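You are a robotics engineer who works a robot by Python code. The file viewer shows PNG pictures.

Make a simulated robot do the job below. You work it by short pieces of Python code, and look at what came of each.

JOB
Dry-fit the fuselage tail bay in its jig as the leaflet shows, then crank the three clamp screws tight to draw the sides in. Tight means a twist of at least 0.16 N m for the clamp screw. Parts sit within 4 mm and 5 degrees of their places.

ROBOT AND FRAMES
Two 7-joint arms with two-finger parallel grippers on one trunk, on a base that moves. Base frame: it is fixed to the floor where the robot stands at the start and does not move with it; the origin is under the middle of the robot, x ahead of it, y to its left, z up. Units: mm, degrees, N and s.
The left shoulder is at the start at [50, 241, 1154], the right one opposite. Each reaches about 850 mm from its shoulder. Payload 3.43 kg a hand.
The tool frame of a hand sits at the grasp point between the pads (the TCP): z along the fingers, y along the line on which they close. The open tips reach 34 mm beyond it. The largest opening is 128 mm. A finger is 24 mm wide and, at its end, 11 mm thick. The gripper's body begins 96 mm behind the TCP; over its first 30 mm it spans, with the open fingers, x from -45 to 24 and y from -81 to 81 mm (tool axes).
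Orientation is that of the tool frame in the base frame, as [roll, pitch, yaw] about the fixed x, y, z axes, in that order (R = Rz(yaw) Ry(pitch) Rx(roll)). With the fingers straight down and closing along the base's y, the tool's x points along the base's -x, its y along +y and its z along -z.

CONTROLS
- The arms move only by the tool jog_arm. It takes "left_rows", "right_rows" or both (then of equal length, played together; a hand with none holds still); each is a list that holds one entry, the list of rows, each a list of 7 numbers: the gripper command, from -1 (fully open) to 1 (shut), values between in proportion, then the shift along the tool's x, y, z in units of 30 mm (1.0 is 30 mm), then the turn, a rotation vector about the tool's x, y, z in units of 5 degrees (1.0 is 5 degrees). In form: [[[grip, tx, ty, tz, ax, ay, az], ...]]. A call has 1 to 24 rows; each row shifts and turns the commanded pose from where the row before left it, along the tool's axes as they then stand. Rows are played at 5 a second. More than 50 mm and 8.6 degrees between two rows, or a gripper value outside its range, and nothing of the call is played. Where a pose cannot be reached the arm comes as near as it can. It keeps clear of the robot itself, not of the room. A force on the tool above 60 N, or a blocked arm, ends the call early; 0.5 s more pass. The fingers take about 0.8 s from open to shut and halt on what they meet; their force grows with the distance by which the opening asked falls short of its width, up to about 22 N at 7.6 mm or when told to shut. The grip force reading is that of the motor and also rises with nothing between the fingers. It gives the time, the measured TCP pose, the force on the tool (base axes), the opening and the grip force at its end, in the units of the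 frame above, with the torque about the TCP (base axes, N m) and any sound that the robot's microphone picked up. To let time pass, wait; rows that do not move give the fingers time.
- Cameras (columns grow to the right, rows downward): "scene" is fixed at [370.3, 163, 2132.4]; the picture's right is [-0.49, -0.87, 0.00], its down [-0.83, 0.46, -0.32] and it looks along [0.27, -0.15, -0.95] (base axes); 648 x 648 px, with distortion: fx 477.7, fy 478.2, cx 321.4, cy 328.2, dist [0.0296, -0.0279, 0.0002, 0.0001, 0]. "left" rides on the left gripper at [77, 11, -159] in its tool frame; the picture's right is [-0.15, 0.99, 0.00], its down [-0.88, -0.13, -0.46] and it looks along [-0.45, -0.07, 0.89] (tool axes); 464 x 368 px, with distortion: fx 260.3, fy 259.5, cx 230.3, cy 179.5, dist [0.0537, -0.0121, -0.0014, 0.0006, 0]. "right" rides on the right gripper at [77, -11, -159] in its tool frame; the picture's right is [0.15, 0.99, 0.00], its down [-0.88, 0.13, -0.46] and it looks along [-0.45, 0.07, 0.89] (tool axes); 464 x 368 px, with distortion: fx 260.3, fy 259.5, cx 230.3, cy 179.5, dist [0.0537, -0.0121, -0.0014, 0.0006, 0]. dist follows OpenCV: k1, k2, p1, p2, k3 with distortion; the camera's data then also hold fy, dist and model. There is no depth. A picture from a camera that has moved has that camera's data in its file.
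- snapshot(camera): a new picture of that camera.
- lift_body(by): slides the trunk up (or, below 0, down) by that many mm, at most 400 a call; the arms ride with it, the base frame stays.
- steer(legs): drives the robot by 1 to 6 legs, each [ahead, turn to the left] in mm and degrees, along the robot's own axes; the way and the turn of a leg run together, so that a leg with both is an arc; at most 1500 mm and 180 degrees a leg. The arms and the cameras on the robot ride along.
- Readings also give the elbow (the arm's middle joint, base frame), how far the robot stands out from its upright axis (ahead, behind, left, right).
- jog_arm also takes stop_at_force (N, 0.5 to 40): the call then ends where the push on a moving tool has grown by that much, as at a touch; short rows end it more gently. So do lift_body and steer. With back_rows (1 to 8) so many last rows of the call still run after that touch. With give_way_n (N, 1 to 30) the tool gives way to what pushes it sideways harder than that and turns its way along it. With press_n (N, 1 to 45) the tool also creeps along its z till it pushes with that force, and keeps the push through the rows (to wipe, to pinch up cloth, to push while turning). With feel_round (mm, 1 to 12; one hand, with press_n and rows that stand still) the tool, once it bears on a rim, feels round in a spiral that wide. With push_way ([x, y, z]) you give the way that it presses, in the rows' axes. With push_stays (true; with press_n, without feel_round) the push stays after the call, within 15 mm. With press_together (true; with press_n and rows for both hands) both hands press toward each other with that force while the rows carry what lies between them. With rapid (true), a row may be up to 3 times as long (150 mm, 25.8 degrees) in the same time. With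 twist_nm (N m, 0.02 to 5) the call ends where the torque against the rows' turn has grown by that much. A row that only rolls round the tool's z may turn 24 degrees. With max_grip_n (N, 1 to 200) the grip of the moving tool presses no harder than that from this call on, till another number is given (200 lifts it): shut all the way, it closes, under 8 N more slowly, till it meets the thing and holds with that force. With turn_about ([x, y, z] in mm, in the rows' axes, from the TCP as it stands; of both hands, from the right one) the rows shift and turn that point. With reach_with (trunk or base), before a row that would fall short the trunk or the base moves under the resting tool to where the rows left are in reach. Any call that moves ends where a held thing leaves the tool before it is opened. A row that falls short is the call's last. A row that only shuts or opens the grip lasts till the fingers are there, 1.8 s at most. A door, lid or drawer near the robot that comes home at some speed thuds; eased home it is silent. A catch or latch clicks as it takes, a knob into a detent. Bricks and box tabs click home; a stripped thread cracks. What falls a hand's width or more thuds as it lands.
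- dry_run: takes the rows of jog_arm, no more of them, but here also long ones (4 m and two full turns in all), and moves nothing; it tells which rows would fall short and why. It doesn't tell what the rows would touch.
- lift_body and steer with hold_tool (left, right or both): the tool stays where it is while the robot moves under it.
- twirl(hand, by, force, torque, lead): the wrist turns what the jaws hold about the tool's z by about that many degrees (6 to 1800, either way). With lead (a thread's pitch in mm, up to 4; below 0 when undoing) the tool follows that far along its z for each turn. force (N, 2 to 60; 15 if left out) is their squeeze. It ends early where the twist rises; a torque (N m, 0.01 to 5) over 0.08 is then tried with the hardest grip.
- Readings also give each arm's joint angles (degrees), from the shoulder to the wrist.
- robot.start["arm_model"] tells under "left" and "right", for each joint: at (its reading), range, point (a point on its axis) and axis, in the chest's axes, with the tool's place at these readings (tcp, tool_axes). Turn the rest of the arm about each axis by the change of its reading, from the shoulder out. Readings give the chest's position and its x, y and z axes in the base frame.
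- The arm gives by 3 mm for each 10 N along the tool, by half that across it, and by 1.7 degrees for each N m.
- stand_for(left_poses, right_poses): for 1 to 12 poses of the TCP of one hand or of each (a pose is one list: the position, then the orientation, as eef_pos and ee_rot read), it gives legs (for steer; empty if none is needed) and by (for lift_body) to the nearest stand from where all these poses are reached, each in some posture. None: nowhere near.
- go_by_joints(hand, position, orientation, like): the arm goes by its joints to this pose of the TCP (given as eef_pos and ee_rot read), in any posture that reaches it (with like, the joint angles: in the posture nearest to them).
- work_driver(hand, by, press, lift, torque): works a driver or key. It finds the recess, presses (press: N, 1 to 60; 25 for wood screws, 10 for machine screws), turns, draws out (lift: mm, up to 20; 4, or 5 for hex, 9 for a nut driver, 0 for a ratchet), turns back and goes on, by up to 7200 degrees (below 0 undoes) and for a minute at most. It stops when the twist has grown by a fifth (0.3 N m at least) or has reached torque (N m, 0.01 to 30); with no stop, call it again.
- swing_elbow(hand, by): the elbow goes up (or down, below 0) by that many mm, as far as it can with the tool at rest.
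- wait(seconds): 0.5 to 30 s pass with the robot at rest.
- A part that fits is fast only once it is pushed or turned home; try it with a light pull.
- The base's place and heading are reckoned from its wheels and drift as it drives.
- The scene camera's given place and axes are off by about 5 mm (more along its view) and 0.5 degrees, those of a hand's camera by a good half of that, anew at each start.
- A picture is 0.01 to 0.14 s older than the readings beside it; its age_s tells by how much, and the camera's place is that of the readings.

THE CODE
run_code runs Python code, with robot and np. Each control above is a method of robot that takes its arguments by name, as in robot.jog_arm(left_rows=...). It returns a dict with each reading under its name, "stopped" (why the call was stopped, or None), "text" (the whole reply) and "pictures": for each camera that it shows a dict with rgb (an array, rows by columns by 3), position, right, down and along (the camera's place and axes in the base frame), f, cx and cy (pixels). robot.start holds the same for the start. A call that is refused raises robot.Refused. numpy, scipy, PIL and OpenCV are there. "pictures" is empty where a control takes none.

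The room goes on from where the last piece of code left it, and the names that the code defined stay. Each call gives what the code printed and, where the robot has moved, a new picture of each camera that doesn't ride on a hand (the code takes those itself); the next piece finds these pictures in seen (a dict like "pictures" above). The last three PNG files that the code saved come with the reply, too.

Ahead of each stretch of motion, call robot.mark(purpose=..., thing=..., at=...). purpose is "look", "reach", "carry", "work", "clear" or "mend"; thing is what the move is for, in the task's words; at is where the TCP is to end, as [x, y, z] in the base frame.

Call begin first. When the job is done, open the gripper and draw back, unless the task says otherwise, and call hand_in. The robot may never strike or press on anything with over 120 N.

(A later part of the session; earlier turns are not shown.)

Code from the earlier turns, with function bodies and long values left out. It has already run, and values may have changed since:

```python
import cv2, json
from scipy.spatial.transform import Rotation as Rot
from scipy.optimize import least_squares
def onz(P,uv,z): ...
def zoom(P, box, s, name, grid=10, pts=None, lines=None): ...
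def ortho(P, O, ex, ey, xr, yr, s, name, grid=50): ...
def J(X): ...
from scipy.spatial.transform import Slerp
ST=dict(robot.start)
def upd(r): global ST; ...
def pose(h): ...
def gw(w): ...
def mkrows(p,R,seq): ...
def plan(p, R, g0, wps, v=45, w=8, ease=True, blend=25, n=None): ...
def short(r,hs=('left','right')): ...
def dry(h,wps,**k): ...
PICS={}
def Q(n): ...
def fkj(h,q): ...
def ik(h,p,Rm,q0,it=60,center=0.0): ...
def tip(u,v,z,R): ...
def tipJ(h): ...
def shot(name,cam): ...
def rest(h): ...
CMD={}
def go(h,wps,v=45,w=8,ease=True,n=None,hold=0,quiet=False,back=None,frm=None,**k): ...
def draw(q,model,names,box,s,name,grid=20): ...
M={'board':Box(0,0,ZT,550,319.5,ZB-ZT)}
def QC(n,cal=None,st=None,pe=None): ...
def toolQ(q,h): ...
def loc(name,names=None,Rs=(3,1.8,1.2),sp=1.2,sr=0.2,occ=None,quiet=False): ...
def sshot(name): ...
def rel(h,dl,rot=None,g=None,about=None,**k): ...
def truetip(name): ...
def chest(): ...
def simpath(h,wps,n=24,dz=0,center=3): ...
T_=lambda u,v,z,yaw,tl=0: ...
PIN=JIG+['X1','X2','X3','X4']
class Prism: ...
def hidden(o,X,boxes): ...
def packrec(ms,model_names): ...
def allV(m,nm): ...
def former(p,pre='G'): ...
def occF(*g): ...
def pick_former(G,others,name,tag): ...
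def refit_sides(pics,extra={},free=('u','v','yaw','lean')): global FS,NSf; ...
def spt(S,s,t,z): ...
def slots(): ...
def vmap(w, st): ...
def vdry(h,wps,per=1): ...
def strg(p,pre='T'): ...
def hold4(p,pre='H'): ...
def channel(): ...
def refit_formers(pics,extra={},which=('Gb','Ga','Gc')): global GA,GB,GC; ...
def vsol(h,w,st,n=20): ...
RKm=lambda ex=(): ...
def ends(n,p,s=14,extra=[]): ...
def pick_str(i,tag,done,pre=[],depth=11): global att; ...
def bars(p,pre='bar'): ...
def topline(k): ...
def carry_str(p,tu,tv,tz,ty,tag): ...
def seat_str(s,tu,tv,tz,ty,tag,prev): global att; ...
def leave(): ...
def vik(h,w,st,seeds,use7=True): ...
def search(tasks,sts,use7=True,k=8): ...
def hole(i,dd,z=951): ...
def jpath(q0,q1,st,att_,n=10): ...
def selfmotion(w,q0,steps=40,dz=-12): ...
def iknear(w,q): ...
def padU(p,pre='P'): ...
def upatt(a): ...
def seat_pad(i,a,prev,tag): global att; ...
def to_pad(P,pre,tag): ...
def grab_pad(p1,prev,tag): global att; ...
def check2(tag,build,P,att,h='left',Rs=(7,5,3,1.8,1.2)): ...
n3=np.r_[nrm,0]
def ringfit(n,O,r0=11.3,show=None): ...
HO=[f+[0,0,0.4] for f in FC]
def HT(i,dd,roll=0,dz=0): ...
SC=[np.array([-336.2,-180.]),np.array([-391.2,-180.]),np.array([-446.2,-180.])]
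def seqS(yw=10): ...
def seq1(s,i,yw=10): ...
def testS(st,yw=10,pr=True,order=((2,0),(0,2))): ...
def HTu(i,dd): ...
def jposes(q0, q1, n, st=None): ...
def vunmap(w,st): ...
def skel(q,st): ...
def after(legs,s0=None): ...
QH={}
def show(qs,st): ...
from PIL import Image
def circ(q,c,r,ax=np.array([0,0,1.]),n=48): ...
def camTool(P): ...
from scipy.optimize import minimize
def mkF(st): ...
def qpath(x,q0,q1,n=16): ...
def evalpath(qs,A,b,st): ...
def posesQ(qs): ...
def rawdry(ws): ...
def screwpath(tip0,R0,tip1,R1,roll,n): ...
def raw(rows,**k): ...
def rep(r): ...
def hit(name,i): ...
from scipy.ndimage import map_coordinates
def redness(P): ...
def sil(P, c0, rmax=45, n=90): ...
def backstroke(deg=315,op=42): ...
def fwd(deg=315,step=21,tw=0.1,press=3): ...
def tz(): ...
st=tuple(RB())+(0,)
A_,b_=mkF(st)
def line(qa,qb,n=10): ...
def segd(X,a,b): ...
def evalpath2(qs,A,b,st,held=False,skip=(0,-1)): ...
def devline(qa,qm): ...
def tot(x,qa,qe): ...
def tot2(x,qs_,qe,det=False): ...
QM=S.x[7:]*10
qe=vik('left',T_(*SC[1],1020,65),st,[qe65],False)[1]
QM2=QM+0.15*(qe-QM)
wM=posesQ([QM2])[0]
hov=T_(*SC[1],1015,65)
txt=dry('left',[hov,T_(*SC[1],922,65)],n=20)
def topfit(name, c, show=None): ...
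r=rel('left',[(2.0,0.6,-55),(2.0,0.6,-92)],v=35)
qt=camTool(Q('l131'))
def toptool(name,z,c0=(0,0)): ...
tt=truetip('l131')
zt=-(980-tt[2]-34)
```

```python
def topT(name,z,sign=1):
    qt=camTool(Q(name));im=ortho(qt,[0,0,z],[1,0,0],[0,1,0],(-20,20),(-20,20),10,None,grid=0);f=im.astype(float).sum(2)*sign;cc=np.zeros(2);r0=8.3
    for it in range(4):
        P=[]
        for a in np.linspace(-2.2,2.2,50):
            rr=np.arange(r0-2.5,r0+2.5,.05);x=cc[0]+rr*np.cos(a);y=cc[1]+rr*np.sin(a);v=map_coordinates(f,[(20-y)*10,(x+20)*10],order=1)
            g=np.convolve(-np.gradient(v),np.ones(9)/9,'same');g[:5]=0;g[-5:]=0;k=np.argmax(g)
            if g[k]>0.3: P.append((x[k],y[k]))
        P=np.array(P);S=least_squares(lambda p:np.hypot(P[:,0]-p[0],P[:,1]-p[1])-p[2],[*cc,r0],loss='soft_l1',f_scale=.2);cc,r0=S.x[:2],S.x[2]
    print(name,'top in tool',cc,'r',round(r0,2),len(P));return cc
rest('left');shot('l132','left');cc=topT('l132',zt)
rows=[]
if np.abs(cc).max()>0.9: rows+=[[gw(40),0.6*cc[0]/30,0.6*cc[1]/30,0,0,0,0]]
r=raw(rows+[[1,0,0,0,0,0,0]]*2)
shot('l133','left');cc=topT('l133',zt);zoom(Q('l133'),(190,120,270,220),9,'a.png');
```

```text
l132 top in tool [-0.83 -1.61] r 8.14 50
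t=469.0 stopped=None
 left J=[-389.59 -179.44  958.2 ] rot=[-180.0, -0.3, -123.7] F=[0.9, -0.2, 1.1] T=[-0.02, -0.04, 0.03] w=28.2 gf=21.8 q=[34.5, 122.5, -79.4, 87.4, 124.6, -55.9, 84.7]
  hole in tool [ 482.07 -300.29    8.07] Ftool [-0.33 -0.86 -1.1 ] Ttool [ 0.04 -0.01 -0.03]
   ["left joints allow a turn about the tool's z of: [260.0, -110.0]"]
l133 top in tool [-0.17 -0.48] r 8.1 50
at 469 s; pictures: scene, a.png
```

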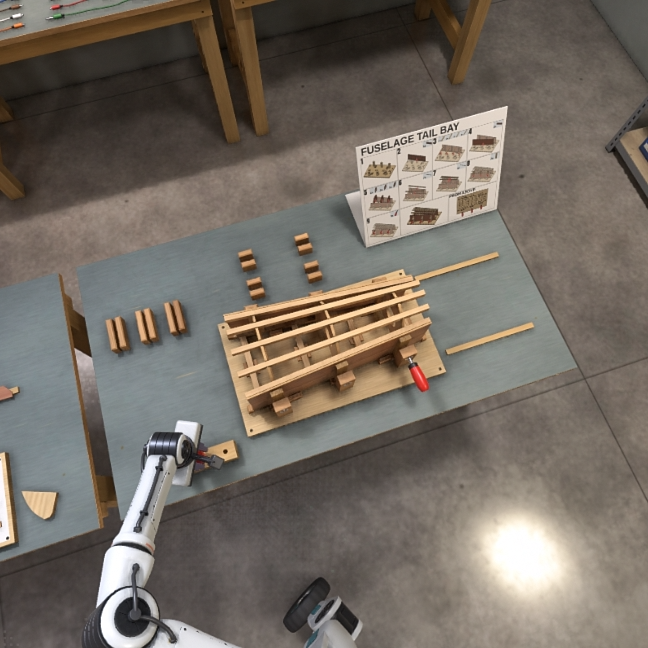

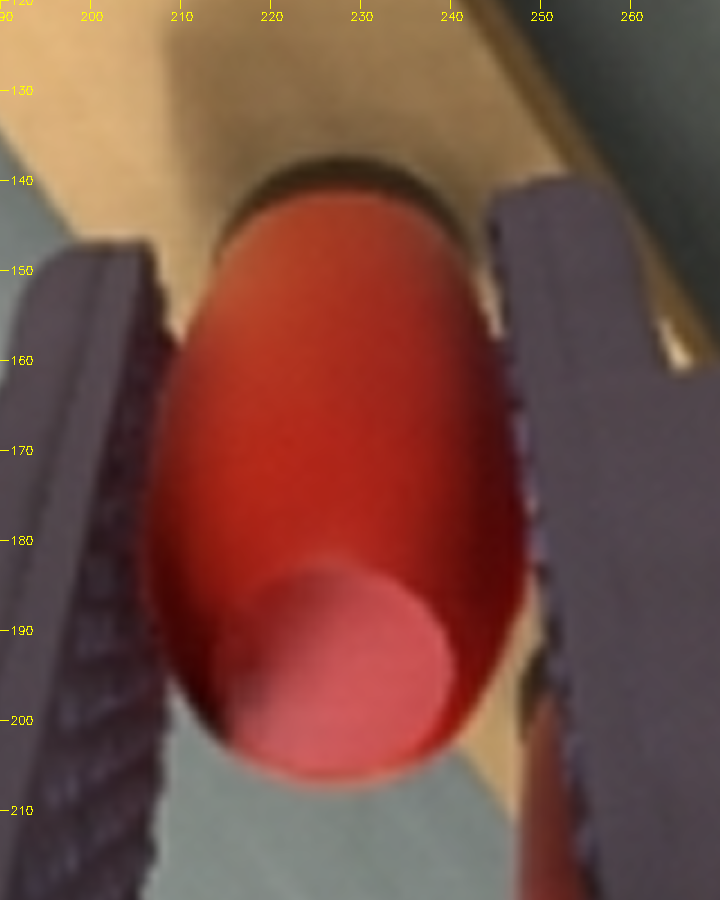

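```python
def carry(i,roll,dd=85):
    p,R=rest('left');w=HT(i,dd,roll=roll);up=(p+[0,0,72],R)
    sl=Slerp([0,1],Rot.concatenate([R,w[1]]));out=[up];x0=J(up[0]+34*R.apply([0,0,1]));x1=HO[i]-dd*n3
    for a,dv,dz in((.2,-25,18),(.5,-45,25),(.8,-32,14)):
        x=x0+(x1-x0)*a+[0,dv,dz];Ra=sl(min(a*1.1,1));out.append((tip(*x,Ra),Ra))
    return out+[w]
for roll in (-60,-30):
    cp=carry(1,roll);print(roll,dry('left',cp+[HT(1,45,roll=roll)],n=24))
    simpath('left',cp+[HT(1,45,roll=roll)],center=0.5)
p,R=pose('left')
for pp_,RR,g in plan(p,R,0,cp):
    f=lambda x:J(pp_+RR.apply(x)).round()
    print('screwtip',f([0,0,97]),'tip',f([0,0,34]),'cam',f([95,11,-150]),'body',f([0,81,-96]),f([0,-81,-96]))
```

```text
-60 left hand would fall short: row 12, 13, 16, 17, 18, 19, 20, 21, 22 (row 12: joint 4, 7 at its end (1 is at the shoulder); short by 11.0 mm and 3.0 degrees; another posture of the arm reaches the last pose; with reach_with the robot looks for a place from which the rows are in reach)
2 [ 35. 129. -72.  87. 126. -66.  84.] 0.0 elbow [-465. -449. 1378.]
5 [ 29. 140. -68. 115. 112. -43. 108.] 0.0 elbow [-451. -489. 1428.]
8 [ 13. 147. -59. 134.  70. -29. 163.] 0.0 elbow [-389. -487. 1471.]
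11 [ 53. 114. -71. 144.  42. -83. 172.] 6.4 elbow [-470. -409. 1296.]
12 [ 75. 104. -92. 144.  33. -96. 172.] 12.1 elbow [-450. -382. 1239.]
13 [ 117.   99. -137.  144.   21. -106.  172.] 6.2 elbow [-428. -368. 1196.]
14 [ 124.   99. -147.  144.   15. -106.  172.] 17.7 elbow [-422. -365. 1192.]
15 [ 122.   97. -147.  143.   10. -105.  172.] 41.4 elbow [-418. -362. 1197.]
16 [ 120.   95. -147.  142.    6. -104.  172.] 64.7 elbow [-411. -358. 1202.]
17 [ 117.   93. -147.  141.    3. -104.  172.] 87.6 elbow [-401. -352. 1209.]
18 [ 115.   89. -147.  139.    0. -104.  172.] 109.5 elbow [-388. -345. 1217.]
19 [ 114.   85. -147.  136.   -0. -103.  172.] 128.9 elbow [-368. -337. 1226.]
20 [   9.   35.  -32.  107.  -53. -103.  147.] 0.0 elbow [-290. -454.  971.]
23 [ 14.  34. -31.  94. -54. -95. 151.] 0.0 elbow [-268. -447.  974.]
-30 left hand would fall short: row 17, 18, 19, 20, 22 (row 17: joint 6, 7 at its end (1 is at the shoulder); short by 21.0 mm and 5.0 degrees; another posture of the arm reaches the last pose; with reach_with the robot looks for a place from which the rows are in reach)
2 [ 34. 129. -72.  88. 126. -65.  84.] 0.0 elbow [-465. -450. 1379.]
5 [ 26. 140. -65. 115. 109. -46. 109.] 0.0 elbow [-442. -481. 1431.]
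8 [ 11. 144. -53. 133.  75. -38. 153.] 0.0 elbow [-380. -472. 1467.]
11 [ 12. 121. -38. 142.  51. -79. 172.] 0.0 elbow [-401. -394. 1373.]
14 [  72.   85.  -97.  139.   24. -115.  163.] 1.2 elbow [-364. -336. 1208.]
15 [ 102.   75. -134.  136.   25. -115.  172.] 5.5 elbow [-316. -323. 1232.]
16 [  98.   71. -132.  132.   22. -115.  172.] 18.6 elbow [-293. -320. 1227.]
17 [  94.   67. -132.  128.   19. -115.  172.] 30.5 elbow [-268. -318. 1222.]
18 [  91.   62. -132.  122.   17. -115.  172.] 41.2 elbow [-242. -319. 1216.]
19 [  87.   55. -131.  115.   16. -115.  172.] 40.3 elbow [-208. -324. 1204.]
20 [  84.   49. -130.  106.   16. -115.  172.] 36.3 elbow [-175. -333. 1190.]
21 [  81.   42. -130.   97.   16. -115.  172.] 29.1 elbow [-144. -346. 1175.]
22 [  80.   43. -130.   95.   14. -115.  172.] 9.2 elbow [-150. -345. 1171.]
23 [  79.   44. -129.   94.   13. -115.  172.] 0.0 elbow [-154. -343. 1169.]
screwtip [-390. -180.  886.] tip [-390. -180.  949.] cam [-309. -229. 1133.] body [-424. -253. 1079.] [-357. -106. 1079.]
screwtip [-390. -180.  930.] tip [-391. -180.  993.] cam [-310. -229. 1178.] body [-425. -253. 1123.] [-357. -106. 1123.]
screwtip [-364. -183.  936.] tip [-361. -191.  998.] cam [-275. -265. 1171.] body [-393. -278. 1120.] [-320. -134. 1134.]
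screwtip [-335. -187.  941.] tip [-330. -203. 1002.] cam [-239. -300. 1160.] body [-360. -304. 1113.] [-281. -165. 1142.]
screwtip [-307. -189.  945.] tip [-300. -213. 1004.] cam [-205. -333. 1144.] body [-328. -326. 1103.] [-243. -195. 1145.]
screwtip [-278. -189.  947.] tip [-269. -220. 1001.] cam [-173. -359. 1121.] body [-297. -343. 1087.] [-205. -221. 1141.]
screwtip [-248. -189.  950.] tip [-238. -227. 1000.] cam [-142. -383. 1096.] body [-267. -359. 1070.] [-169. -248. 1135.]
screwtip [-218. -191.  955.] tip [-207. -234.  999.] cam [-113. -405. 1070.] body [-238. -374. 1054.] [-133. -275. 1126.]
screwtip [-187. -189.  958.] tip [-176. -238.  995.] cam [ -86. -419. 1040.] body [-210. -382. 1034.] [ -98. -296. 1113.]
screwtip [-156. -182.  958.] tip [-146. -236.  989.] cam [ -60. -424. 1007.] body [-183. -383. 1011.] [ -64. -311. 1095.]
screwtip [-125. -177.  960.] tip [-115. -235.  983.] cam [ -35. -426.  973.] body [-157. -382.  988.] [ -32. -325. 1074.]
screwtip [ -93. -174.  961.] tip [ -84. -234.  977.] cam [ -12. -425.  939.] body [-131. -379.  966.] [  -0. -338. 1052.]
screwtip [ -55. -165.  960.] tip [ -48. -227.  968.] cam [  17. -414.  907.] body [-100. -369.  943.] [  35. -341. 1028.]
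screwtip [ -13. -151.  954.] tip [  -7. -213.  957.] cam [  50. -396.  877.] body [ -63. -351.  921.] [  75. -334. 1003.]
screwtip [   6. -145.  951.] tip [  12. -208.  951.] cam [  65. -388.  864.] body [ -47. -343.  911.] [  93. -331.  992.]
at 469 s; pictures: scene
```

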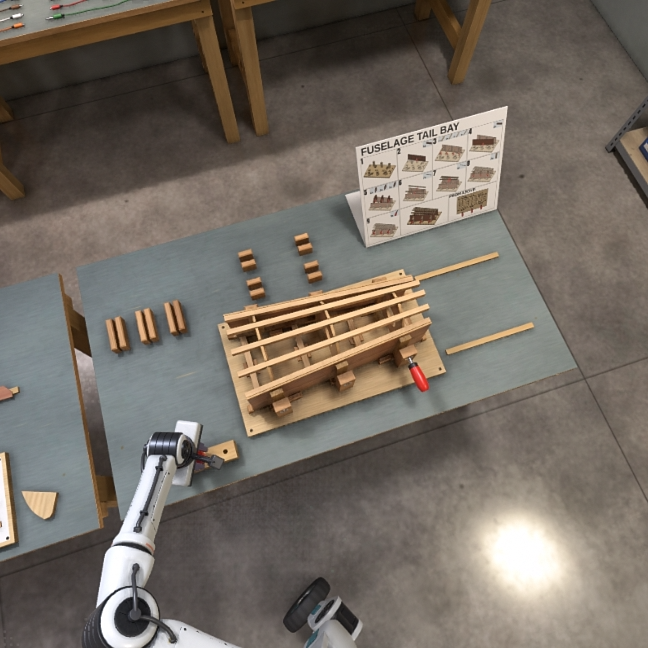

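```python
OBST=[(HO[2]-90*n3,HO[2]),(np.r_[SC[2],900],np.r_[SC[2],970])]
def optcarry(i,roll,dd=85,sd7=130,lift=72):
    p,R=rest('left');up=(p+[0,0,lift],R);qu,e=iknear(up,np.array(ST['left_joint angles']))
    sd=QH[i,110].copy();sd[6]=sd7;w=HT(i,dd,roll=roll);s_,q1,_=vik('left',w,st,[sd],False)
    S=minimize(lambda x:evalpath2(qpath(x*10,qu,q1,12),A_,b_,st,held=True)[0],np.zeros(14),method='BFGS',options=dict(maxiter=40,gtol=0.02))
    qs=qpath(S.x*10,qu,q1,12);print(np.round(evalpath2(qs,A_,b_,st,held=True)));show(qs,st)
    return [up]+posesQ(qpath(S.x*10,qu,q1,24)[1:-1])+[w]
cp=optcarry(1,-40)
print(dry('left',cp+[HT(1,45,roll=-40)],n=24));simpath('left',cp+[HT(1,45,roll=-40)],center=0.5)
```

```text
[ 64. 702. 116.  48.]
[ 44. 127. -73.  87. 118. -71.  87.] tip [-391. -180.  995.] screwtip [-391. -180.  935.] z [ 0. -0. -1.] wr [-392. -179. 1265.] el [-484. -452. 1352.]
[ 50. 126. -58.  97. 112. -80. 100.] tip [-298. -191. 1053.] screwtip [-294. -187.  993.] z [ 0.06  0.07 -1.  ] wr [-314. -209. 1322.] el [-490. -453. 1342.]
[ 54. 123. -45. 107. 104. -87. 112.] tip [-242. -204. 1111.] screwtip [-238. -191. 1052.] z [ 0.06  0.21 -0.98] wr [-258. -261. 1375.] el [-490. -447. 1331.]
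[ 54. 118. -33. 115.  93. -93. 122.] tip [-202. -206. 1155.] screwtip [-200. -181. 1100.] z [ 0.04  0.41 -0.91] wr [-213. -317. 1400.] el [-480. -428. 1318.]
[ 51. 109. -25. 122.  78. -97. 129.] tip [-151. -195. 1173.] screwtip [-147. -159. 1125.] z [ 0.06  0.6  -0.8 ] wr [-167. -358. 1388.] el [-452. -394. 1298.]
[ 42.  95. -21. 127.  59. -98. 132.] tip [ -77. -188. 1151.] screwtip [ -69. -145. 1110.] z [ 0.14  0.72 -0.68] wr [-116. -382. 1334.] el [-404. -354. 1253.]
[ 30.  78. -19. 130.  35. -98. 131.] tip [  -2. -202. 1092.] screwtip [  14. -156. 1056.] z [ 0.27  0.76 -0.6 ] wr [ -74. -406. 1253.] el [-356. -337. 1174.]
[ 17.  61. -19. 131.  11. -95. 129.] tip [  43. -232. 1022.] screwtip [  64. -186.  990.] z [ 0.35  0.77 -0.54] wr [ -50. -438. 1168.] el [-328. -362. 1082.]
[  7.  45. -19. 128. -11. -93. 126.] tip [  52. -253.  968.] screwtip [  72. -204.  939.] z [ 0.34  0.81 -0.48] wr [ -39. -471. 1099.] el [-320. -416. 1008.]
[  2.  34. -19. 123. -30. -90. 124.] tip [  40. -252.  942.] screwtip [  55. -199.  918.] z [ 0.25  0.88 -0.4 ] wr [ -27. -490. 1050.] el [-314. -468.  965.]
[  1.  25. -17. 116. -46. -87. 123.] tip [  24. -237.  936.] screwtip [  31. -180.  919.] z [ 0.12  0.95 -0.28] wr [  -9. -494. 1013.] el [-301. -506.  943.]
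[  2.  19. -16. 107. -61. -85. 122.] tip [  13. -219.  942.] screwtip [  13. -160.  933.] z [ 0.    0.99 -0.15] wr [  13. -486.  981.] el [-281. -530.  932.]
[  4.  14. -13.  98. -74. -83. 121.] tip [  12. -208.  951.] screwtip [   7. -148.  951.] z [-0.09  1.   -0.  ] wr [  35. -477.  951.] el [-256. -547.  926.]
every row is in reach
2 [ 33. 130. -66.  91. 126. -67.  87.] 0.0 elbow [-462. -453. 1385.]
5 [ 30. 138. -47. 104. 124. -66. 101.] 0.0 elbow [-450. -481. 1423.]
8 [ 26. 146. -30. 119. 109. -58. 122.] 0.0 elbow [-428. -513. 1461.]
11 [  5. 144. -16. 128.  73. -49. 156.] 0.0 elbow [-351. -466. 1475.]
14 [-28. 119.  11. 131.  38. -72. 172.] 0.0 elbow [-306. -350. 1355.]
16 [-66. 111.  41. 130.  21. -83. 172.] 25.5 elbow [-289. -322. 1262.]
17 [-66. 110.  38. 130.  19. -85. 172.] 65.4 elbow [-293. -322. 1259.]
18 [-66. 111.  36. 129.  18. -89. 172.] 88.7 elbow [-290. -322. 1260.]
19 [-66. 113.  35. 127.  18. -94. 172.] 103.6 elbow [-277. -321. 1265.]
20 [-66. 118.  33. 125.  19. -98. 172.] 114.7 elbow [-256. -322. 1273.]
21 [ -66.  124.   31.  121.   22. -103.  172.] 123.2 elbow [-227. -326. 1283.]
22 [ -66.  126.   29.  117.   23. -102.  172.] 121.2 elbow [-213. -329. 1288.]
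23 [ -66.  126.   28.  115.   22. -100.  172.] 116.0 elbow [-217. -328. 1286.]
at 469 s; pictures: scene
```

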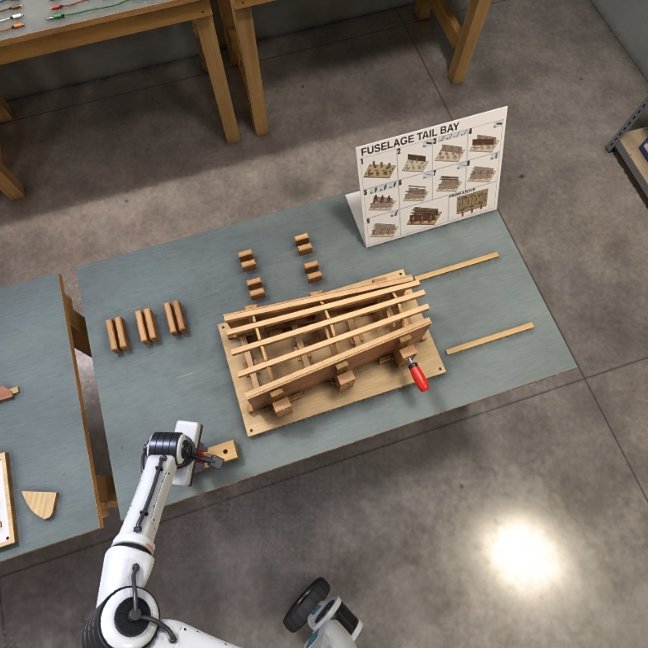

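```python
p,R=rest('left');up=(p+[0,0,72],R);qn=np.array(ST['left_joint angles'])
c,CA=chest();qu=ik('left',CA@(up[0]-c),CA@R.as_matrix(),qn,it=30,center=0)[0]
sd=QH[1,110].copy();sd[6]=140;s_,q1,_=vik('left',HT(1,85,roll=-55),st,[sd],False)
print(devline(qu,q1));line(qu,q1,10)
def carry2(i,roll,dd=85):
    p,R=rest('left');w=HT(i,dd,roll=roll);up=(p+[0,0,72],R)
    sl=Slerp([0,1],Rot.concatenate([R,w[1]]));x1=HO[i]-dd*n3
    Ra=sl(0.1);Rb=sl(0.35);Rc=sl(0.7)
    return [up,(tip(-230,-200,1020,Ra),Ra),(tip(x1[0]-70,-215,1005,Rb),Rb),(tip(x1[0]+5,-225,975,Rc),Rc),w]
for roll in (-55,-40,-20):
    cp2=carry2(1,roll);print(roll,dry('left',cp2+[HT(1,45,roll=roll)],n=24))
    for cen in (0.5,3): print(cen);simpath('left',cp2+[HT(1,45,roll=roll)],center=cen)
```

```text
68. -109.  852.] z [-0.32  0.32 -0.89] cam [-185. -239.  992.] wr [-182. -197. 1092.] el [-398. -350. 1235.] dev 144
[ 22.  82. -48.  91.  46. -72. 105.] tip [-190.  -96.  824.] z [-0.24  0.51 -0.83] cam [-133. -258.  942.] wr [-126. -232. 1048.] el [-373. -343. 1179.] dev 168
[ 19.  71. -42.  92.  26. -74. 110.] tip [-107.  -97.  812.] z [-0.1   0.66 -0.74] cam [ -78. -281.  904.] wr [ -79. -275. 1013.] el [-349. -349. 1122.] dev 171
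[ 16.  59. -36.  93.   6. -75. 115.] tip [ -33. -109.  820.] z [ 0.03  0.78 -0.62] cam [ -25. -308.  880.] wr [ -41. -320.  988.] el [-327. -369. 1068.] dev 154
[ 13.  48. -30.  94. -15. -77. 120.] tip [  20. -129.  844.] z [ 0.12  0.87 -0.47] cam [  22. -336.  871.] wr [ -11. -365.  971.] el [-306. -401. 1019.] dev 123
[ 10.  36. -24.  95. -35. -78. 126.] tip [  45. -152.  878.] z [ 0.13  0.94 -0.31] cam [  58. -360.  874.] wr [  11. -407.  961.] el [-287. -444.  977.] dev 88
[  7.  25. -18.  97. -55. -80. 131.] tip [  40. -177.  915.] z [ 0.05  0.99 -0.15] cam [  79. -379.  885.] wr [  26. -444.  955.] el [-270. -495.  945.] dev 49
[  4.  13. -12.  98. -75. -81. 136.] tip [  11. -207.  951.] z [-0.09  1.   -0.  ] cam [  85. -395.  897.] wr [  35. -476.  951.] el [-255. -552.  924.] dev 0
-55 left hand would fall short: row 18, 19, 20, 21, 22 (row 18: joint 6, 7 at its end (1 is at the shoulder); short by 8.0 mm and 3.0 degrees; another posture of the arm reaches the last pose; with reach_with the robot looks for a place from which the rows are in reach)
0.5
2 [ 33. 129. -70.  90. 125. -65.  87.] 0.0 elbow [-462. -450. 1382.]
5 [ 25. 131. -54. 104. 119. -59. 107.] 0.0 elbow [-437. -444. 1404.]
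8 [  9. 132. -34. 114. 106. -53. 135.] 0.0 elbow [-386. -423. 1423.]
11 [-17. 137.  -9. 118.  89. -52. 168.] 0.0 elbow [-286. -401. 1435.]
14 [-66. 110.  56. 119.  52. -96. 172.] 21.8 elbow [-293. -322. 1264.]
15 [-66. 113.  53. 118.  48. -96. 172.] 44.1 elbow [-279. -322. 1269.]
16 [-66. 116.  51. 117.  45. -96. 172.] 66.4 elbow [-264. -322. 1274.]
17 [-66. 118.  49. 117.  42. -97. 172.] 87.3 elbow [-252. -323. 1278.]
18 [-66. 117.  46. 119.  36. -98. 172.] 103.6 elbow [-257. -322. 1275.]
19 [ -66.  116.   43.  121.   29. -100.  172.] 119.8 elbow [-264. -322. 1272.]
20 [ -66.  114.   40.  123.   21. -101.  172.] 135.8 elbow [-272. -321. 1268.]
21 [ -66.  113.   36.  125.   14. -102.  172.] 151.6 elbow [-280. -321. 1264.]
22 [ -66.  112.   34.  122.   11. -100.  172.] 148.8 elbow [-284. -321. 1262.]
23 [-66. 112.  34. 120.  11. -98. 172.] 144.8 elbow [-285. -321. 1262.]
3
2 [ 35. 129. -70.  90. 124. -66.  87.] 0.0 elbow [-466. -451. 1377.]
5 [ 29. 129. -55. 104. 115. -63. 109.] 0.0 elbow [-448. -443. 1390.]
8 [ 17. 125. -35. 114. 100. -62. 137.] 0.0 elbow [-412. -412. 1390.]
11 [-15. 119.   1. 118.  79. -71. 166.] 0.0 elbow [-336. -362. 1367.]
14 [-66. 110.  56. 119.  52. -96. 172.] 21.8 elbow [-293. -322. 1264.]
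15 [-66. 113.  53. 118.  48. -96. 172.] 44.1 elbow [-279. -322. 1269.]
16 [-66. 116.  51. 117.  45. -96. 172.] 66.4 elbow [-264. -322. 1274.]
17 [-66. 118.  49. 117.  42. -97. 172.] 87.3 elbow [-252. -323. 1278.]
18 [-66. 117.  46. 119.  36. -98. 172.] 103.6 elbow [-257. -322. 1275.]
19 [ -66.  116.   43.  121.   29. -100.  172.] 119.8 elbow [-264. -322. 1272.]
20 [ -66.  114.   40.  123.   21. -101.  172.] 135.8 elbow [-272. -321. 1268.]
21 [ -66.  113.   36.  125.   14. -102.  172.] 151.6 elbow [-280. -321. 1264.]
22 [ -66.  112.   34.  122.   11. -100.  172.] 148.8 elbow [-284. -321. 1262.]
23 [-66. 112.  34. 120.  11. -98. 172.] 144.8 elbow [-285. -321. 1262.]
-40 left hand would fall short: row 19, 20, 21, 22 (row 19: joint 6, 7 at its end (1 is at the shoulder); short by 7.0 mm and 5.0 degrees; another posture of the arm reaches the last pose; with reach_with the robot looks for a place from which the rows are in reach)
0.5
2 [ 33. 129. -70.  90. 125. -65.  87.] 0.0 elbow [-462. -450. 1382.]
5 [ 24. 131. -53. 104. 119. -60. 108.] 0.0 elbow [-434. -442. 1404.]
8 [  7. 131. -32. 113. 105. -55. 134.] 0.0 elbow [-379. -418. 1421.]
11 [-20. 137.  -5. 116.  90. -56. 163.] 0.0 elbow [-274. -397. 1431.]
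14 [-66. 117.  52. 117.  54. -98. 172.] 3.3 elbow [-259. -323. 1276.]
15 [-66. 121.  49. 115.  52. -98. 172.] 22.8 elbow [-239. -325. 1283.]
16 [-66. 125.  46. 114.  50. -98. 172.] 42.3 elbow [-218. -328. 1290.]
17 [-66. 128.  43. 113.  48. -98. 172.] 60.6 elbow [-200. -333. 1295.]
18 [ -66.  129.   40.  114.   43. -100.  172.] 75.9 elbow [-200. -333. 1295.]
19 [ -66.  129.   37.  115.   38. -101.  172.] 91.4 elbow [-201. -332. 1294.]
20 [ -66.  128.   34.  117.   32. -102.  172.] 107.0 elbow [-203. -331. 1292.]
21 [ -66.  127.   31.  119.   26. -104.  172.] 122.7 elbow [-207. -330. 1290.]
22 [ -66.  126.   28.  116.   23. -102.  172.] 120.0 elbow [-214. -328. 1287.]
23 [ -66.  126.   28.  115.   22. -100.  172.] 116.0 elbow [-217. -328. 1286.]
3
2 [ 35. 129. -70.  90. 124. -66.  88.] 0.0 elbow [-466. -450. 1377.]
5 [ 29. 129. -54. 104. 115. -63. 109.] 0.0 elbow [-446. -441. 1390.]
8 [ 15. 124. -32. 113.  99. -64. 136.] 0.0 elbow [-405. -406. 1388.]
11 [-20. 121.   5. 116.  81. -72. 162.] 0.0 elbow [-318. -361. 1373.]
14 [-66. 117.  52. 117.  54. -98. 172.] 3.3 elbow [-259. -323. 1276.]
15 [-66. 121.  49. 115.  52. -98. 172.] 22.8 elbow [-239. -325. 1283.]
16 [-66. 125.  46. 114.  50. -98. 172.] 42.3 elbow [-218. -328. 1290.]
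17 [-66. 128.  43. 113.  48. -98. 172.] 60.6 elbow [-200. -333. 1295.]
18 [ -66.  129.   40.  114.   43. -100.  172.] 75.9 elbow [-200. -333. 1295.]
19 [ -66.  129.   37.  115.   38. -101.  172.] 91.4 elbow [-201. -332. 1294.]
20 [ -66.  128.   34.  117.   32. -102.  172.] 107.0 elbow [-203. -331. 1292.]
21 [ -66.  127.   31.  119.   26. -104.  172.] 122.7 elbow [-207. -330. 1290.]
22 [ -66.  126.   28.  116.   23. -102.  172.] 120.0 elbow [-214. -328. 1287.]
23 [ -66.  126.   28.  115.   22. -100.  172.] 116.0 elbow [-217. -328. 1286.]
-20 left hand would fall short: row 22 (row 22: joint 6, 7 at its end (1 is at the shoulder); short by 9.0 mm and 6.0 degrees; another posture of the arm reaches the last pose; with reach_with the robot looks for a place from which the rows are in reach)
0.5
2 [ 33. 129. -69.  90. 125. -65.  87.] 0.0 elbow [-461. -449. 1383.]
5 [ 23. 130. -52. 104. 118. -61. 108.] 0.0 elbow [-430. -439. 1405.]
8 [  3. 130. -27. 112. 104. -59. 134.] 0.0 elbow [-367. -410. 1419.]
11 [-26. 139.   0. 112.  93. -61. 157.] 0.0 elbow [-251. -392. 1426.]
14 [-45. 147.  14. 111.  79. -72. 172.] 10.3 elbow [-162. -391. 1399.]
16 [-66. 138.  38. 109.  58. -97. 172.] 9.5 elbow [-156. -349. 1308.]
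17 [-66. 143.  34. 107.  58. -96. 172.] 24.6 elbow [-132. -361. 1314.]
18 [-66. 145.  30. 108.  55. -97. 172.] 39.0 elbow [-122. -367. 1316.]
19 [-66. 147.  27. 109.  53. -97. 172.] 54.4 elbow [-115. -371. 1317.]
20 [-66. 147.  24. 110.  48. -99. 172.] 70.6 elbow [-116. -370. 1317.]
21 [ -66.  147.   21.  112.   44. -100.  172.] 87.3 elbow [-117. -370. 1316.]
22 [-66. 147.  18. 110.  41. -98. 172.] 87.3 elbow [-117. -369. 1315.]
23 [-66. 147.  16. 108.  41. -96. 172.] 84.3 elbow [-118. -369. 1315.]
3
2 [ 35. 129. -70.  90. 124. -66.  88.] 0.0 elbow [-465. -450. 1378.]
5 [ 27. 128. -52. 104. 114. -64. 110.] 0.0 elbow [-441. -437. 1391.]
8 [ 10. 122. -26. 112.  97. -68. 135.] 0.0 elbow [-393. -396. 1384.]
11 [-28. 126.  10. 112.  84. -74. 157.] 0.0 elbow [-286. -361. 1380.]
14 [-51. 135.  26. 113.  69. -85. 172.] 0.0 elbow [-196. -354. 1354.]
16 [-66. 138.  38. 109.  58. -97. 172.] 9.5 elbow [-156. -349. 1308.]
17 [-66. 143.  34. 107.  58. -96. 172.] 24.6 elbow [-132. -361. 1314.]
18 [-66. 145.  30. 108.  55. -97. 172.] 39.0 elbow [-122. -367. 1316.]
19 [-66. 147.  27. 109.  53. -97. 172.] 54.4 elbow [-115. -371. 1317.]
20 [-66. 147.  24. 110.  48. -99. 172.] 70.6 elbow [-116. -370. 1317.]
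21 [ -66.  147.   21.  112.   44. -100.  172.] 87.3 elbow [-117. -370. 1316.]
22 [-66. 147.  18. 110.  41. -98. 172.] 87.3 elbow [-117. -369. 1315.]
23 [-66. 147.  16. 108.  41. -96. 172.] 84.3 elbow [-118. -369. 1315.]
at 469 s; pictures: scene
```

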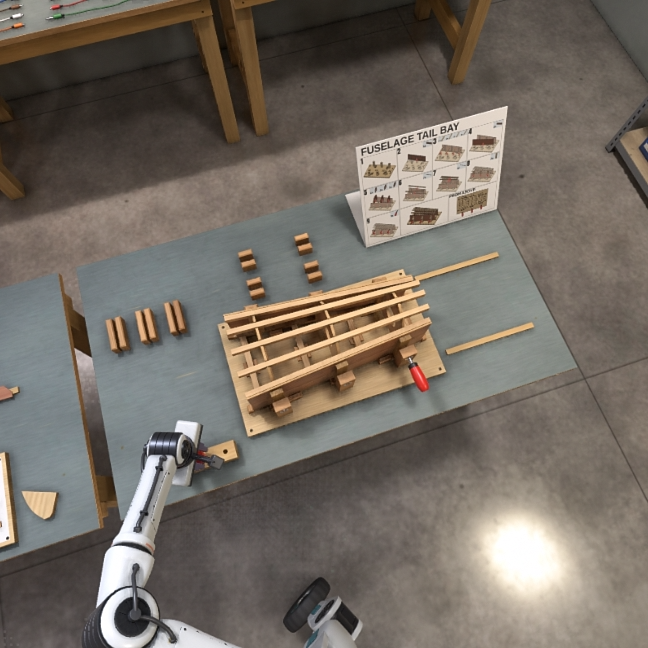

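```python
def tot3(x,qa,qe,det=False):
    qm=x*10;seg=lambda a,b,n:np.array([a+(b-a)*t for t in np.linspace(0,1,n+1)])[1:]
    qs=np.vstack([qa[None],seg(qa,qm,8),seg(qm,qe,6)]);c=evalpath2(qs,A_,b_,st,held=True);dv,sk=devline(qa,qm)
    el=(A_@fkj('left',qm)[2][3]+b_)[2]
    if det: return qs,c,dv,sk
    return c[0]+0.04*c[3]+0.05*(max(dv-110,0)**2+max(sk-15,0)**2)+0.05*max(el-1110,0)**2
up=(p+[0,0,80],R);qu=ik('left',CA@(up[0]-c),CA@R.as_matrix(),qn,it=30,center=0)[0]
best=None
for x0 in ([40,75,-30,120,40,-100,125],[70,85,-60,110,70,-100,110],[20,60,-20,120,10,-95,125]):
    S=minimize(tot3,np.array(x0)/10,args=(qu,q1),method='BFGS',options=dict(maxiter=60,gtol=0.02));print(S.fun,(S.x*10).round())
    if best is None or S.fun<best.fun: best=S
qs,c_,dv,sk=tot3(best.x,qu,q1,True);print(np.round(c_),dv,sk);show(qs,st)
```

```text
472.7409516921546 [  43.   65.   14.  142.   64. -106.  137.]
298.3011149561647 [  46.   58.  -13.  136.  110. -108.  158.]
298.3011121652347 [  46.   58.  -13.  136.  110. -108.  158.]
[ 168. 1077.  196. 2148.] 106.5142548117758 42.29437721476279
[ 34. 129. -71.  87. 127. -67.  83.] tip [-391. -180. 1003.] screwtip [-391. -180.  943.] z [ 0. -0. -1.] wr [-392. -180. 1273.] el [-464. -451. 1380.]
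[ 36. 121. -64.  93. 125. -72.  93.] tip [-286. -226.  971.] screwtip [-281. -236.  912.] z [ 0.08 -0.16 -0.98] wr [-307. -183. 1236.] el [-457. -419. 1346.]
[ 37. 112. -57.  99. 122. -77. 102.] tip [-200. -283.  960.] screwtip [-194. -300.  903.] z [ 0.1  -0.29 -0.95] wr [-227. -205. 1217.] el [-443. -391. 1311.]
[ 39. 103. -49. 105. 120. -82. 111.] tip [-134. -345.  967.] screwtip [-129. -368.  912.] z [ 0.09 -0.39 -0.92] wr [-158. -241. 1215.] el [-423. -368. 1275.]
[ 40.  94. -42. 111. 118. -87. 121.] tip [ -88. -404.  984.] screwtip [ -84. -430.  930.] z [ 0.06 -0.44 -0.9 ] wr [-106. -286. 1226.] el [-399. -351. 1241.]
[ 41.  85. -35. 118. 116. -93. 130.] tip [ -58. -456. 1007.] screwtip [ -55. -483.  954.] z [ 0.05 -0.45 -0.89] wr [ -72. -335. 1248.] el [-370. -338. 1207.]
[ 43.  76. -28. 124. 114. -98. 139.] tip [ -40. -498. 1031.] screwtip [ -36. -524.  977.] z [ 0.06 -0.43 -0.9 ] wr [ -58. -383. 1274.] el [-337. -332. 1176.]
[  44.   67.  -20.  130.  112. -103.  148.] tip [ -29. -532. 1055.] screwtip [ -22. -555. 1000.] z [ 0.12 -0.39 -0.91] wr [ -61. -426. 1301.] el [-301. -331. 1147.]
[  46.   58.  -13.  136.  110. -108.  158.] tip [ -21. -557. 1077.] screwtip [  -8. -578. 1022.] z [ 0.21 -0.35 -0.91] wr [ -78. -462. 1323.] el [-263. -336. 1123.]
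[  39.   51.  -13.  129.   79. -104.  154.] tip [  86. -481. 1051.] screwtip [ 114. -490.  999.] z [ 0.47 -0.15 -0.87] wr [ -42. -439. 1285.] el [-246. -354. 1082.]
[ 32.  43. -13. 123.  48. -99. 151.] tip [ 144. -382. 1015.] screwtip [ 178. -373.  966.] z [ 0.57  0.15 -0.81] wr [  -9. -424. 1234.] el [-236. -381. 1041.]
[ 25.  35. -13. 117.  17. -95. 147.] tip [ 145. -285.  974.] screwtip [ 174. -256.  930.] z [ 0.48  0.49 -0.73] wr [  17. -417. 1171.] el [-232. -415. 1003.]
[ 18.  28. -13. 110. -13. -90. 143.] tip [ 103. -215.  944.] screwtip [ 119. -169.  909.] z [ 0.26  0.77 -0.58] wr [  34. -423. 1101.] el [-235. -456.  970.]
[ 11.  20. -12. 104. -44. -86. 140.] tip [  47. -188.  936.] screwtip [  49. -132.  916.] z [ 0.03  0.94 -0.33] wr [  40. -443. 1026.] el [-243. -502.  943.]
[  4.  13. -12.  98. -75. -81. 136.] tip [  12. -208.  951.] screwtip [   7. -148.  951.] z [-0.09  1.   -0.  ] wr [  35. -477.  951.] el [-255. -552.  925.]
at 469 s; pictures: none, as the robot has not moved
```

```python
cp=optcarry(1,-50,sd7=135)
p,R=rest('left');seq=plan(p,R,1,cp,v=42);print(len(seq),rawdry(seq+[HT(1,45,roll=-50)]))
tips=[J(s[0]+34*s[1].apply([0,0,1])) for s in seq];k=next(i for i,t in enumerate(tips) if t[0]>-50);print(k,tips[k])
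robot.mark(purpose='carry',thing='second clamp screw',at=[float(x) for x in HT(1,45,roll=-50)[0]])
rows=mkrows(p,R,seq)
r=raw(rows[:k+1]);print(J(ST['left_elbow']))
print(rawdry(seq[k+1:]+[HT(1,45,roll=-50)]));simpath('left',[s[:2] for s in seq[k+1:]],n=12,center=1)
```

```text
[ 46. 471. 105.  53.]
[ 44. 127. -73.  87. 118. -71.  87.] tip [-391. -180.  995.] screwtip [-391. -180.  935.] z [ 0. -0. -1.] wr [-392. -179. 1265.] el [-484. -452. 1352.]
[ 41. 125. -62.  99. 109. -72. 106.] tip [-319. -193. 1004.] screwtip [-322. -189.  944.] z [-0.05  0.06 -1.  ] wr [-305. -209. 1273.] el [-474. -443. 1356.]
[ 38. 123. -53. 111.  99. -73. 122.] tip [-259. -208. 1010.] screwtip [-265. -198.  951.] z [-0.1   0.17 -0.98] wr [-233. -254. 1275.] el [-463. -430. 1355.]
[ 35. 118. -45. 120.  87. -75. 136.] tip [-209. -218. 1009.] screwtip [-216. -199.  953.] z [-0.11  0.31 -0.94] wr [-179. -303. 1264.] el [-448. -410. 1343.]
[ 31. 110. -39. 127.  71. -79. 146.] tip [-160. -218. 1001.] screwtip [-165. -190.  948.] z [-0.08  0.47 -0.88] wr [-140. -345. 1238.] el [-429. -382. 1313.]
[ 26.  97. -36. 130.  51. -86. 149.] tip [-109. -212.  983.] screwtip [-109. -175.  936.] z [-0.    0.61 -0.79] wr [-109. -378. 1196.] el [-402. -354. 1257.]
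[ 22.  82. -36. 129.  29. -93. 149.] tip [ -58. -210.  963.] screwtip [ -53. -166.  922.] z [ 0.08  0.73 -0.68] wr [ -80. -408. 1146.] el [-372. -342. 1181.]
[  17.   66.  -35.  127.    6. -100.  146.] tip [ -19. -219.  947.] screwtip [ -11. -170.  913.] z [ 0.13  0.82 -0.56] wr [ -53. -441. 1097.] el [-341. -356. 1100.]
[  13.   51.  -34.  122.  -15. -103.  142.] tip [   5. -232.  938.] screwtip [  12. -179.  912.] z [ 0.12  0.89 -0.44] wr [ -27. -472. 1057.] el [-315. -392. 1032.]
[  10.   39.  -31.  117.  -33. -102.  139.] tip [  16. -236.  941.] screwtip [  20. -180.  921.] z [ 0.07  0.94 -0.33] wr [  -3. -491. 1029.] el [-296. -435.  986.]
[  8.  29. -26. 111. -48. -97. 136.] tip [  19. -230.  949.] screwtip [  20. -171.  936.] z [ 0.01  0.98 -0.21] wr [  16. -494. 1006.] el [-280. -476.  956.]
[  6.  21. -20. 104. -62. -90. 133.] tip [  16. -218.  955.] screwtip [  13. -159.  949.] z [-0.05  0.99 -0.1 ] wr [  29. -486.  982.] el [-267. -514.  937.]
[  4.  13. -13.  98. -75. -82. 131.] tip [  12. -208.  951.] screwtip [   7. -148.  951.] z [-0.09  1.   -0.  ] wr [  35. -477.  951.] el [-255. -550.  925.]
18 every row is in reach
11 [ -27.49 -216.36  950.37]
t=472.5 stopped=None
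 left J=[ -32.66 -243.28  967.7 ] rot=[-133.6, 31.6, -134.1] F=[-0.5, 0.1, -0.8] T=[-0.01, 0.01, 0.02] w=28.2 gf=22.0 q=[13.7, 67.3, -30.2, 127.3, 9.6, -98.8, 143.9]
  hole in tool [  85.34 -183.88  142.59] Ftool [0.65 0.68 0.06] Ttool [-0.01 -0.   -0.02]
   ["left joints allow a turn about the tool's z of: [330.0, -100.0]"]
[-350.12 -356.53 1107.9 ]
every row is in reach
2 [  17.   55.  -39.  123.  -10. -103.  146.] 0.0 elbow [-316. -377. 1054.]
5 [  19.   46.  -44.  115.  -27. -108.  149.] 0.0 elbow [-284. -400. 1019.]
8 [  20.   41.  -46.  105.  -40. -109.  149.] 0.0 elbow [-264. -414. 1004.]
11 [  20.   38.  -47.   97.  -47. -108.  146.] 0.0 elbow [-257. -422.  996.]
at 472 s; pictures: scene
```

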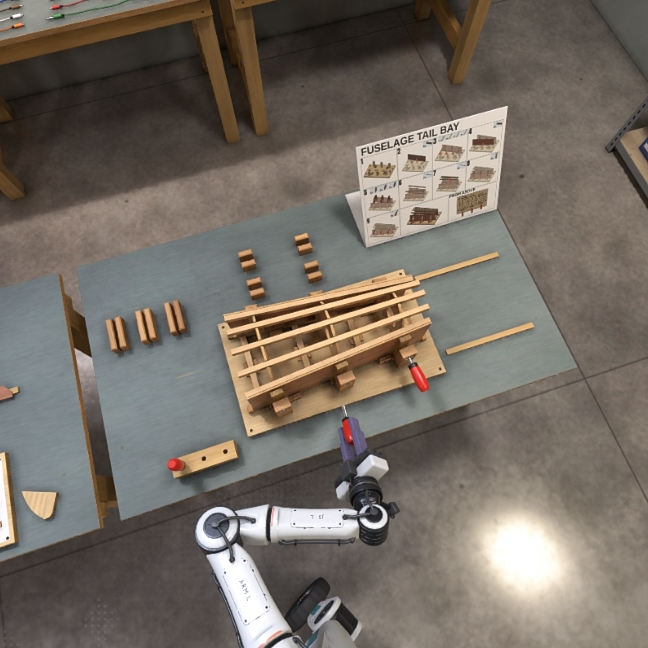

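```python
p,R=rest('left');r=raw(mkrows(p,R,seq[k+1:]))
rest('left');shot('l134','left');sshot('s134')
print('unfitted rings',ringfit('l134',HO[1]))
d=loc('l134',names=PIN,Rs=(2.5,1.5,1.2),sp=2.5);h=hit('l134',1);print(ringfit('l134',HO[1]))
draw(QC('l134'),M,list(M),(100,0,400,250),3.3,'a.png')
qt=camTool(Q('l134'));im=zoom(qt,(205,108,250,150),20,'c.png',grid=5)
pT,RT=toolQ(QC('l134'),'left');ortho(QC('s134'),pT,RT[:,2]*[1,1,0],np.cross([0,0,1],RT[:,2]),(-40,150),(-40,40),6,'b.png',grid=10);
```

```text
t=474.1 stopped=None
 left J=[  16.91 -240.38  950.8 ] rot=[-89.8, 40.0, -93.8] F=[-0.5, 0.5, -0.7] T=[-0.02, 0.04, -0.03] w=28.2 gf=22.4 q=[17.8, 36.2, -42.6, 97.0, -50.8, -105.5, 143.5]
  hole in tool [ 127.91 -109.34  118.75] Ftool [ 0.09  0.83 -0.53] Ttool [-0.01  0.05 -0.02]
   ["left joints allow a turn about the tool's z of: [320.0, -40.0]"]
unfitted rings (array([-1.24,  2.67]), np.float64(11.193283164533364), 48)
l134 n 145 med 0.36 true tip [  13.65 -207.29  949.59] true-reckoned [ 1.94 -0.67 -2.1 ] rot [-0.15 -0.13 -0.06]
vision: hole in tool [ -2.71  -0.02 118.97] axis [   0.8    0.2 1000. ]
(array([0.41, 0.7 ]), np.float64(11.255758471450697), 48)
at 474 s; pictures: scene, a.png, c.png, b.png
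```

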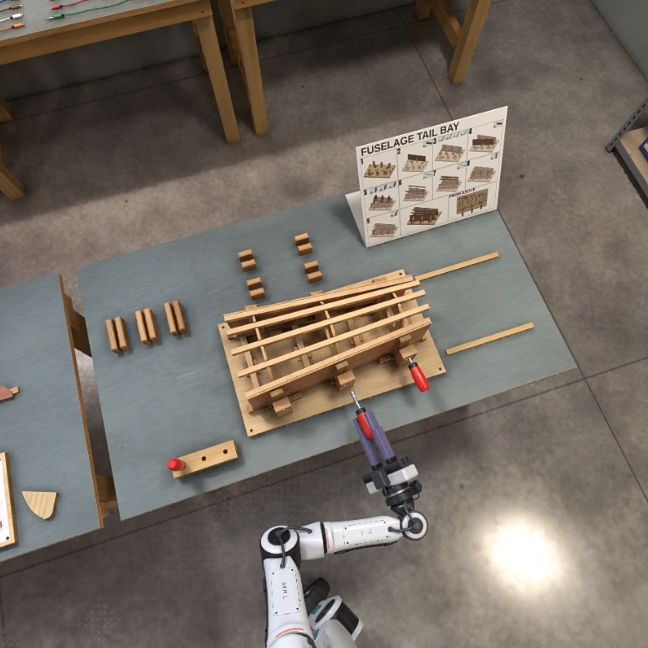

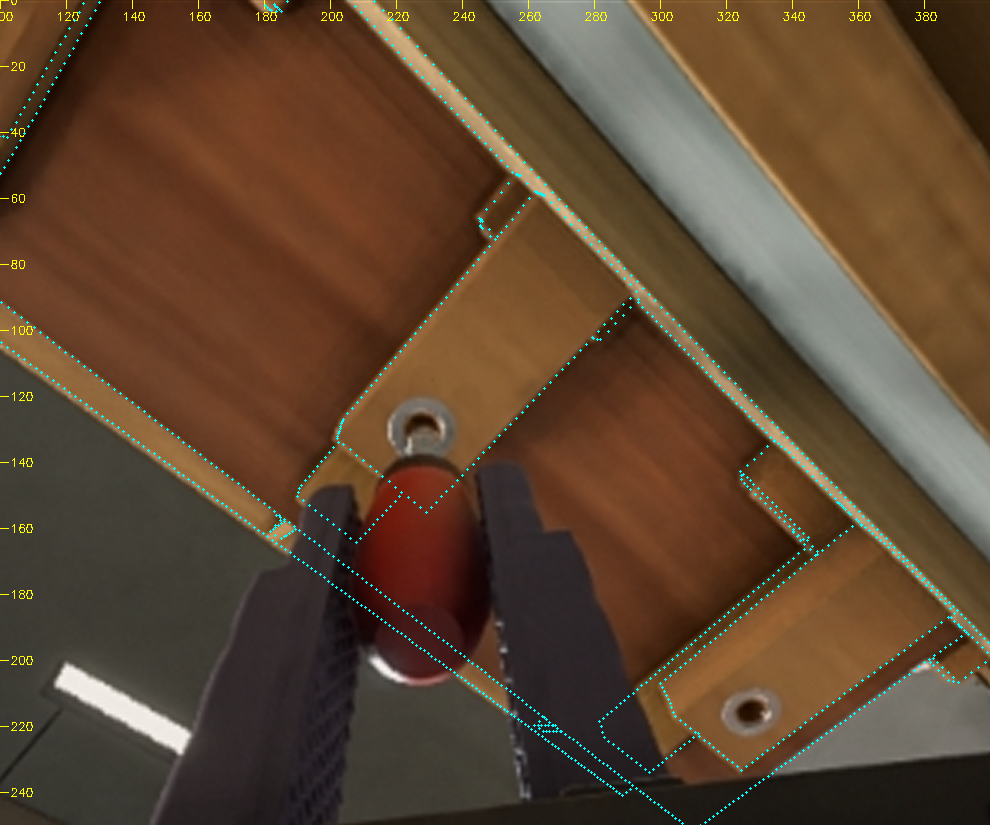

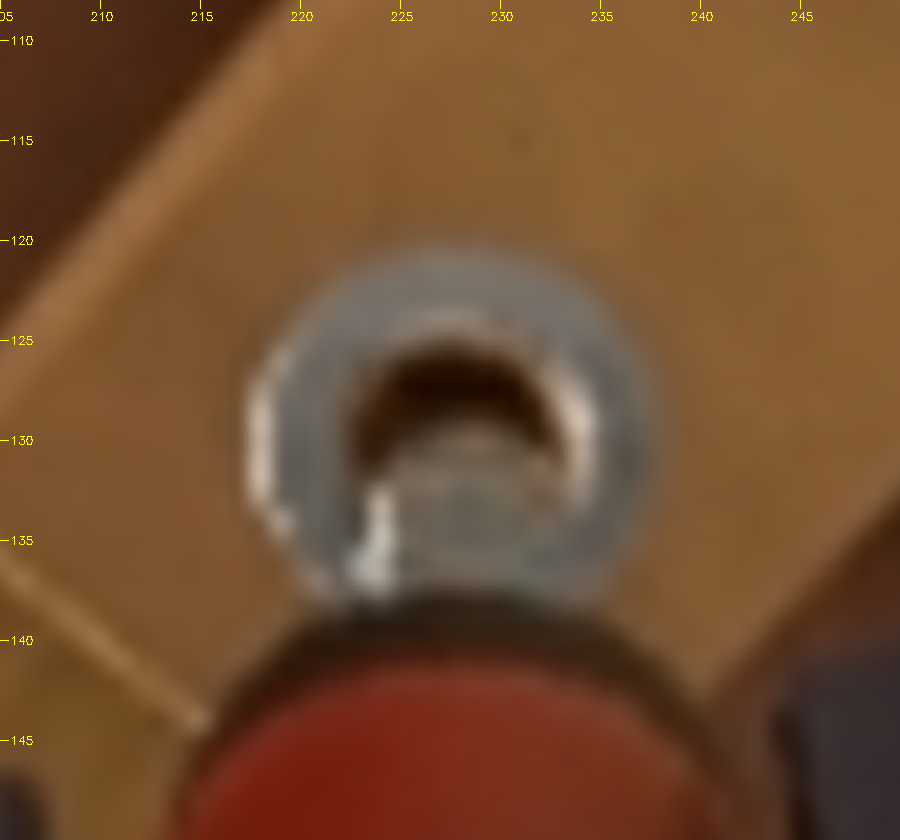

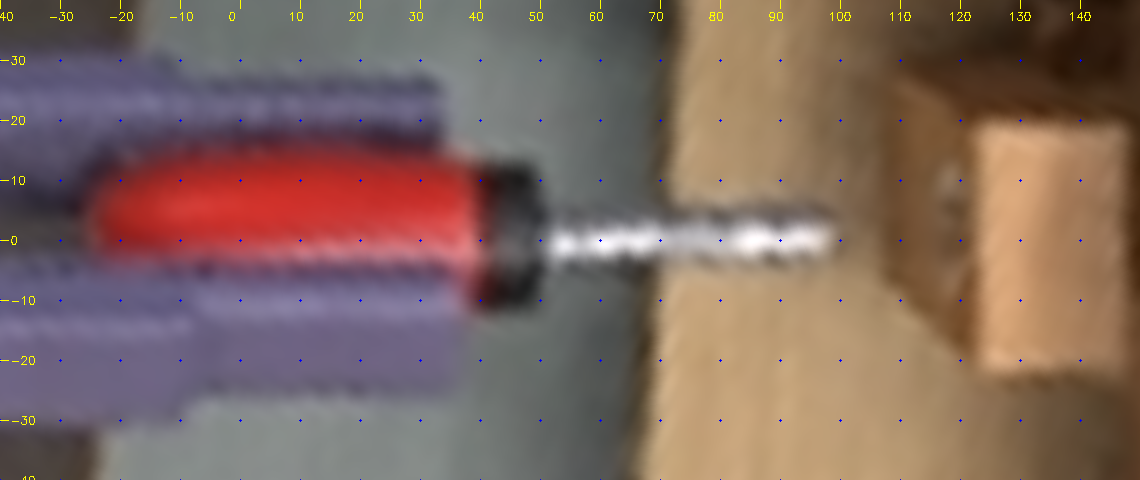

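```python
ring=onz(qt,(227.7,130.3),h[2]);te=onz(qt,(228.5,129.3),98);stp=te-[5,0,0];print(ring,stp)
pT,RT=toolQ(QC('l134'),'left');p,R=pose('left');Hb=p+R.apply(ring);axb=R.apply(RT.T@n3)
dxy=(ring-stp)[:2];print(dxy)
r=raw([[1,dxy[0]*.45/30,dxy[1]*.45/30,7/30,0,0,0]]*2)
rest('left');shot('l135','left');d=loc('l135',names=PIN,Rs=(2.5,1.5,1.2),sp=2.5);h=hit('l135',1)
qt=camTool(Q('l135'));im=zoom(qt,(205,108,250,150),20,'c.png',grid=5)
```

```text
[ -2.61  -1.   118.97] [-0.58  1.   98.  ]
[-2.03 -2.  ]
t=475.1 stopped=None
 left J=[  13.46 -226.45  952.6 ] rot=[-89.9, 40.0, -93.8] F=[-0.3, -0.2, -2.0] T=[-0.04, 0.03, -0.02] w=28.2 gf=22.0 q=[16.1, 35.3, -38.2, 96.1, -52.2, -101.8, 142.4]
  hole in tool [  0.19  -1.23 104.78] Ftool [ 1.45  1.39 -0.29] Ttool [-0.01  0.03 -0.04]
   ["left joints allow a turn about the tool's z of: [330.0, -40.0]"]
l135 n 145 med 0.35 true tip [  12.65 -193.15  951.61] true-reckoned [ 1.08 -2.62 -2.  ] rot [-0.17 -0.14  0.03]
vision: hole in tool [ -1.64   1.57 104.79] axis [   0.4   -1.3 1000. ]
at 475 s; pictures: scene, c.png
```

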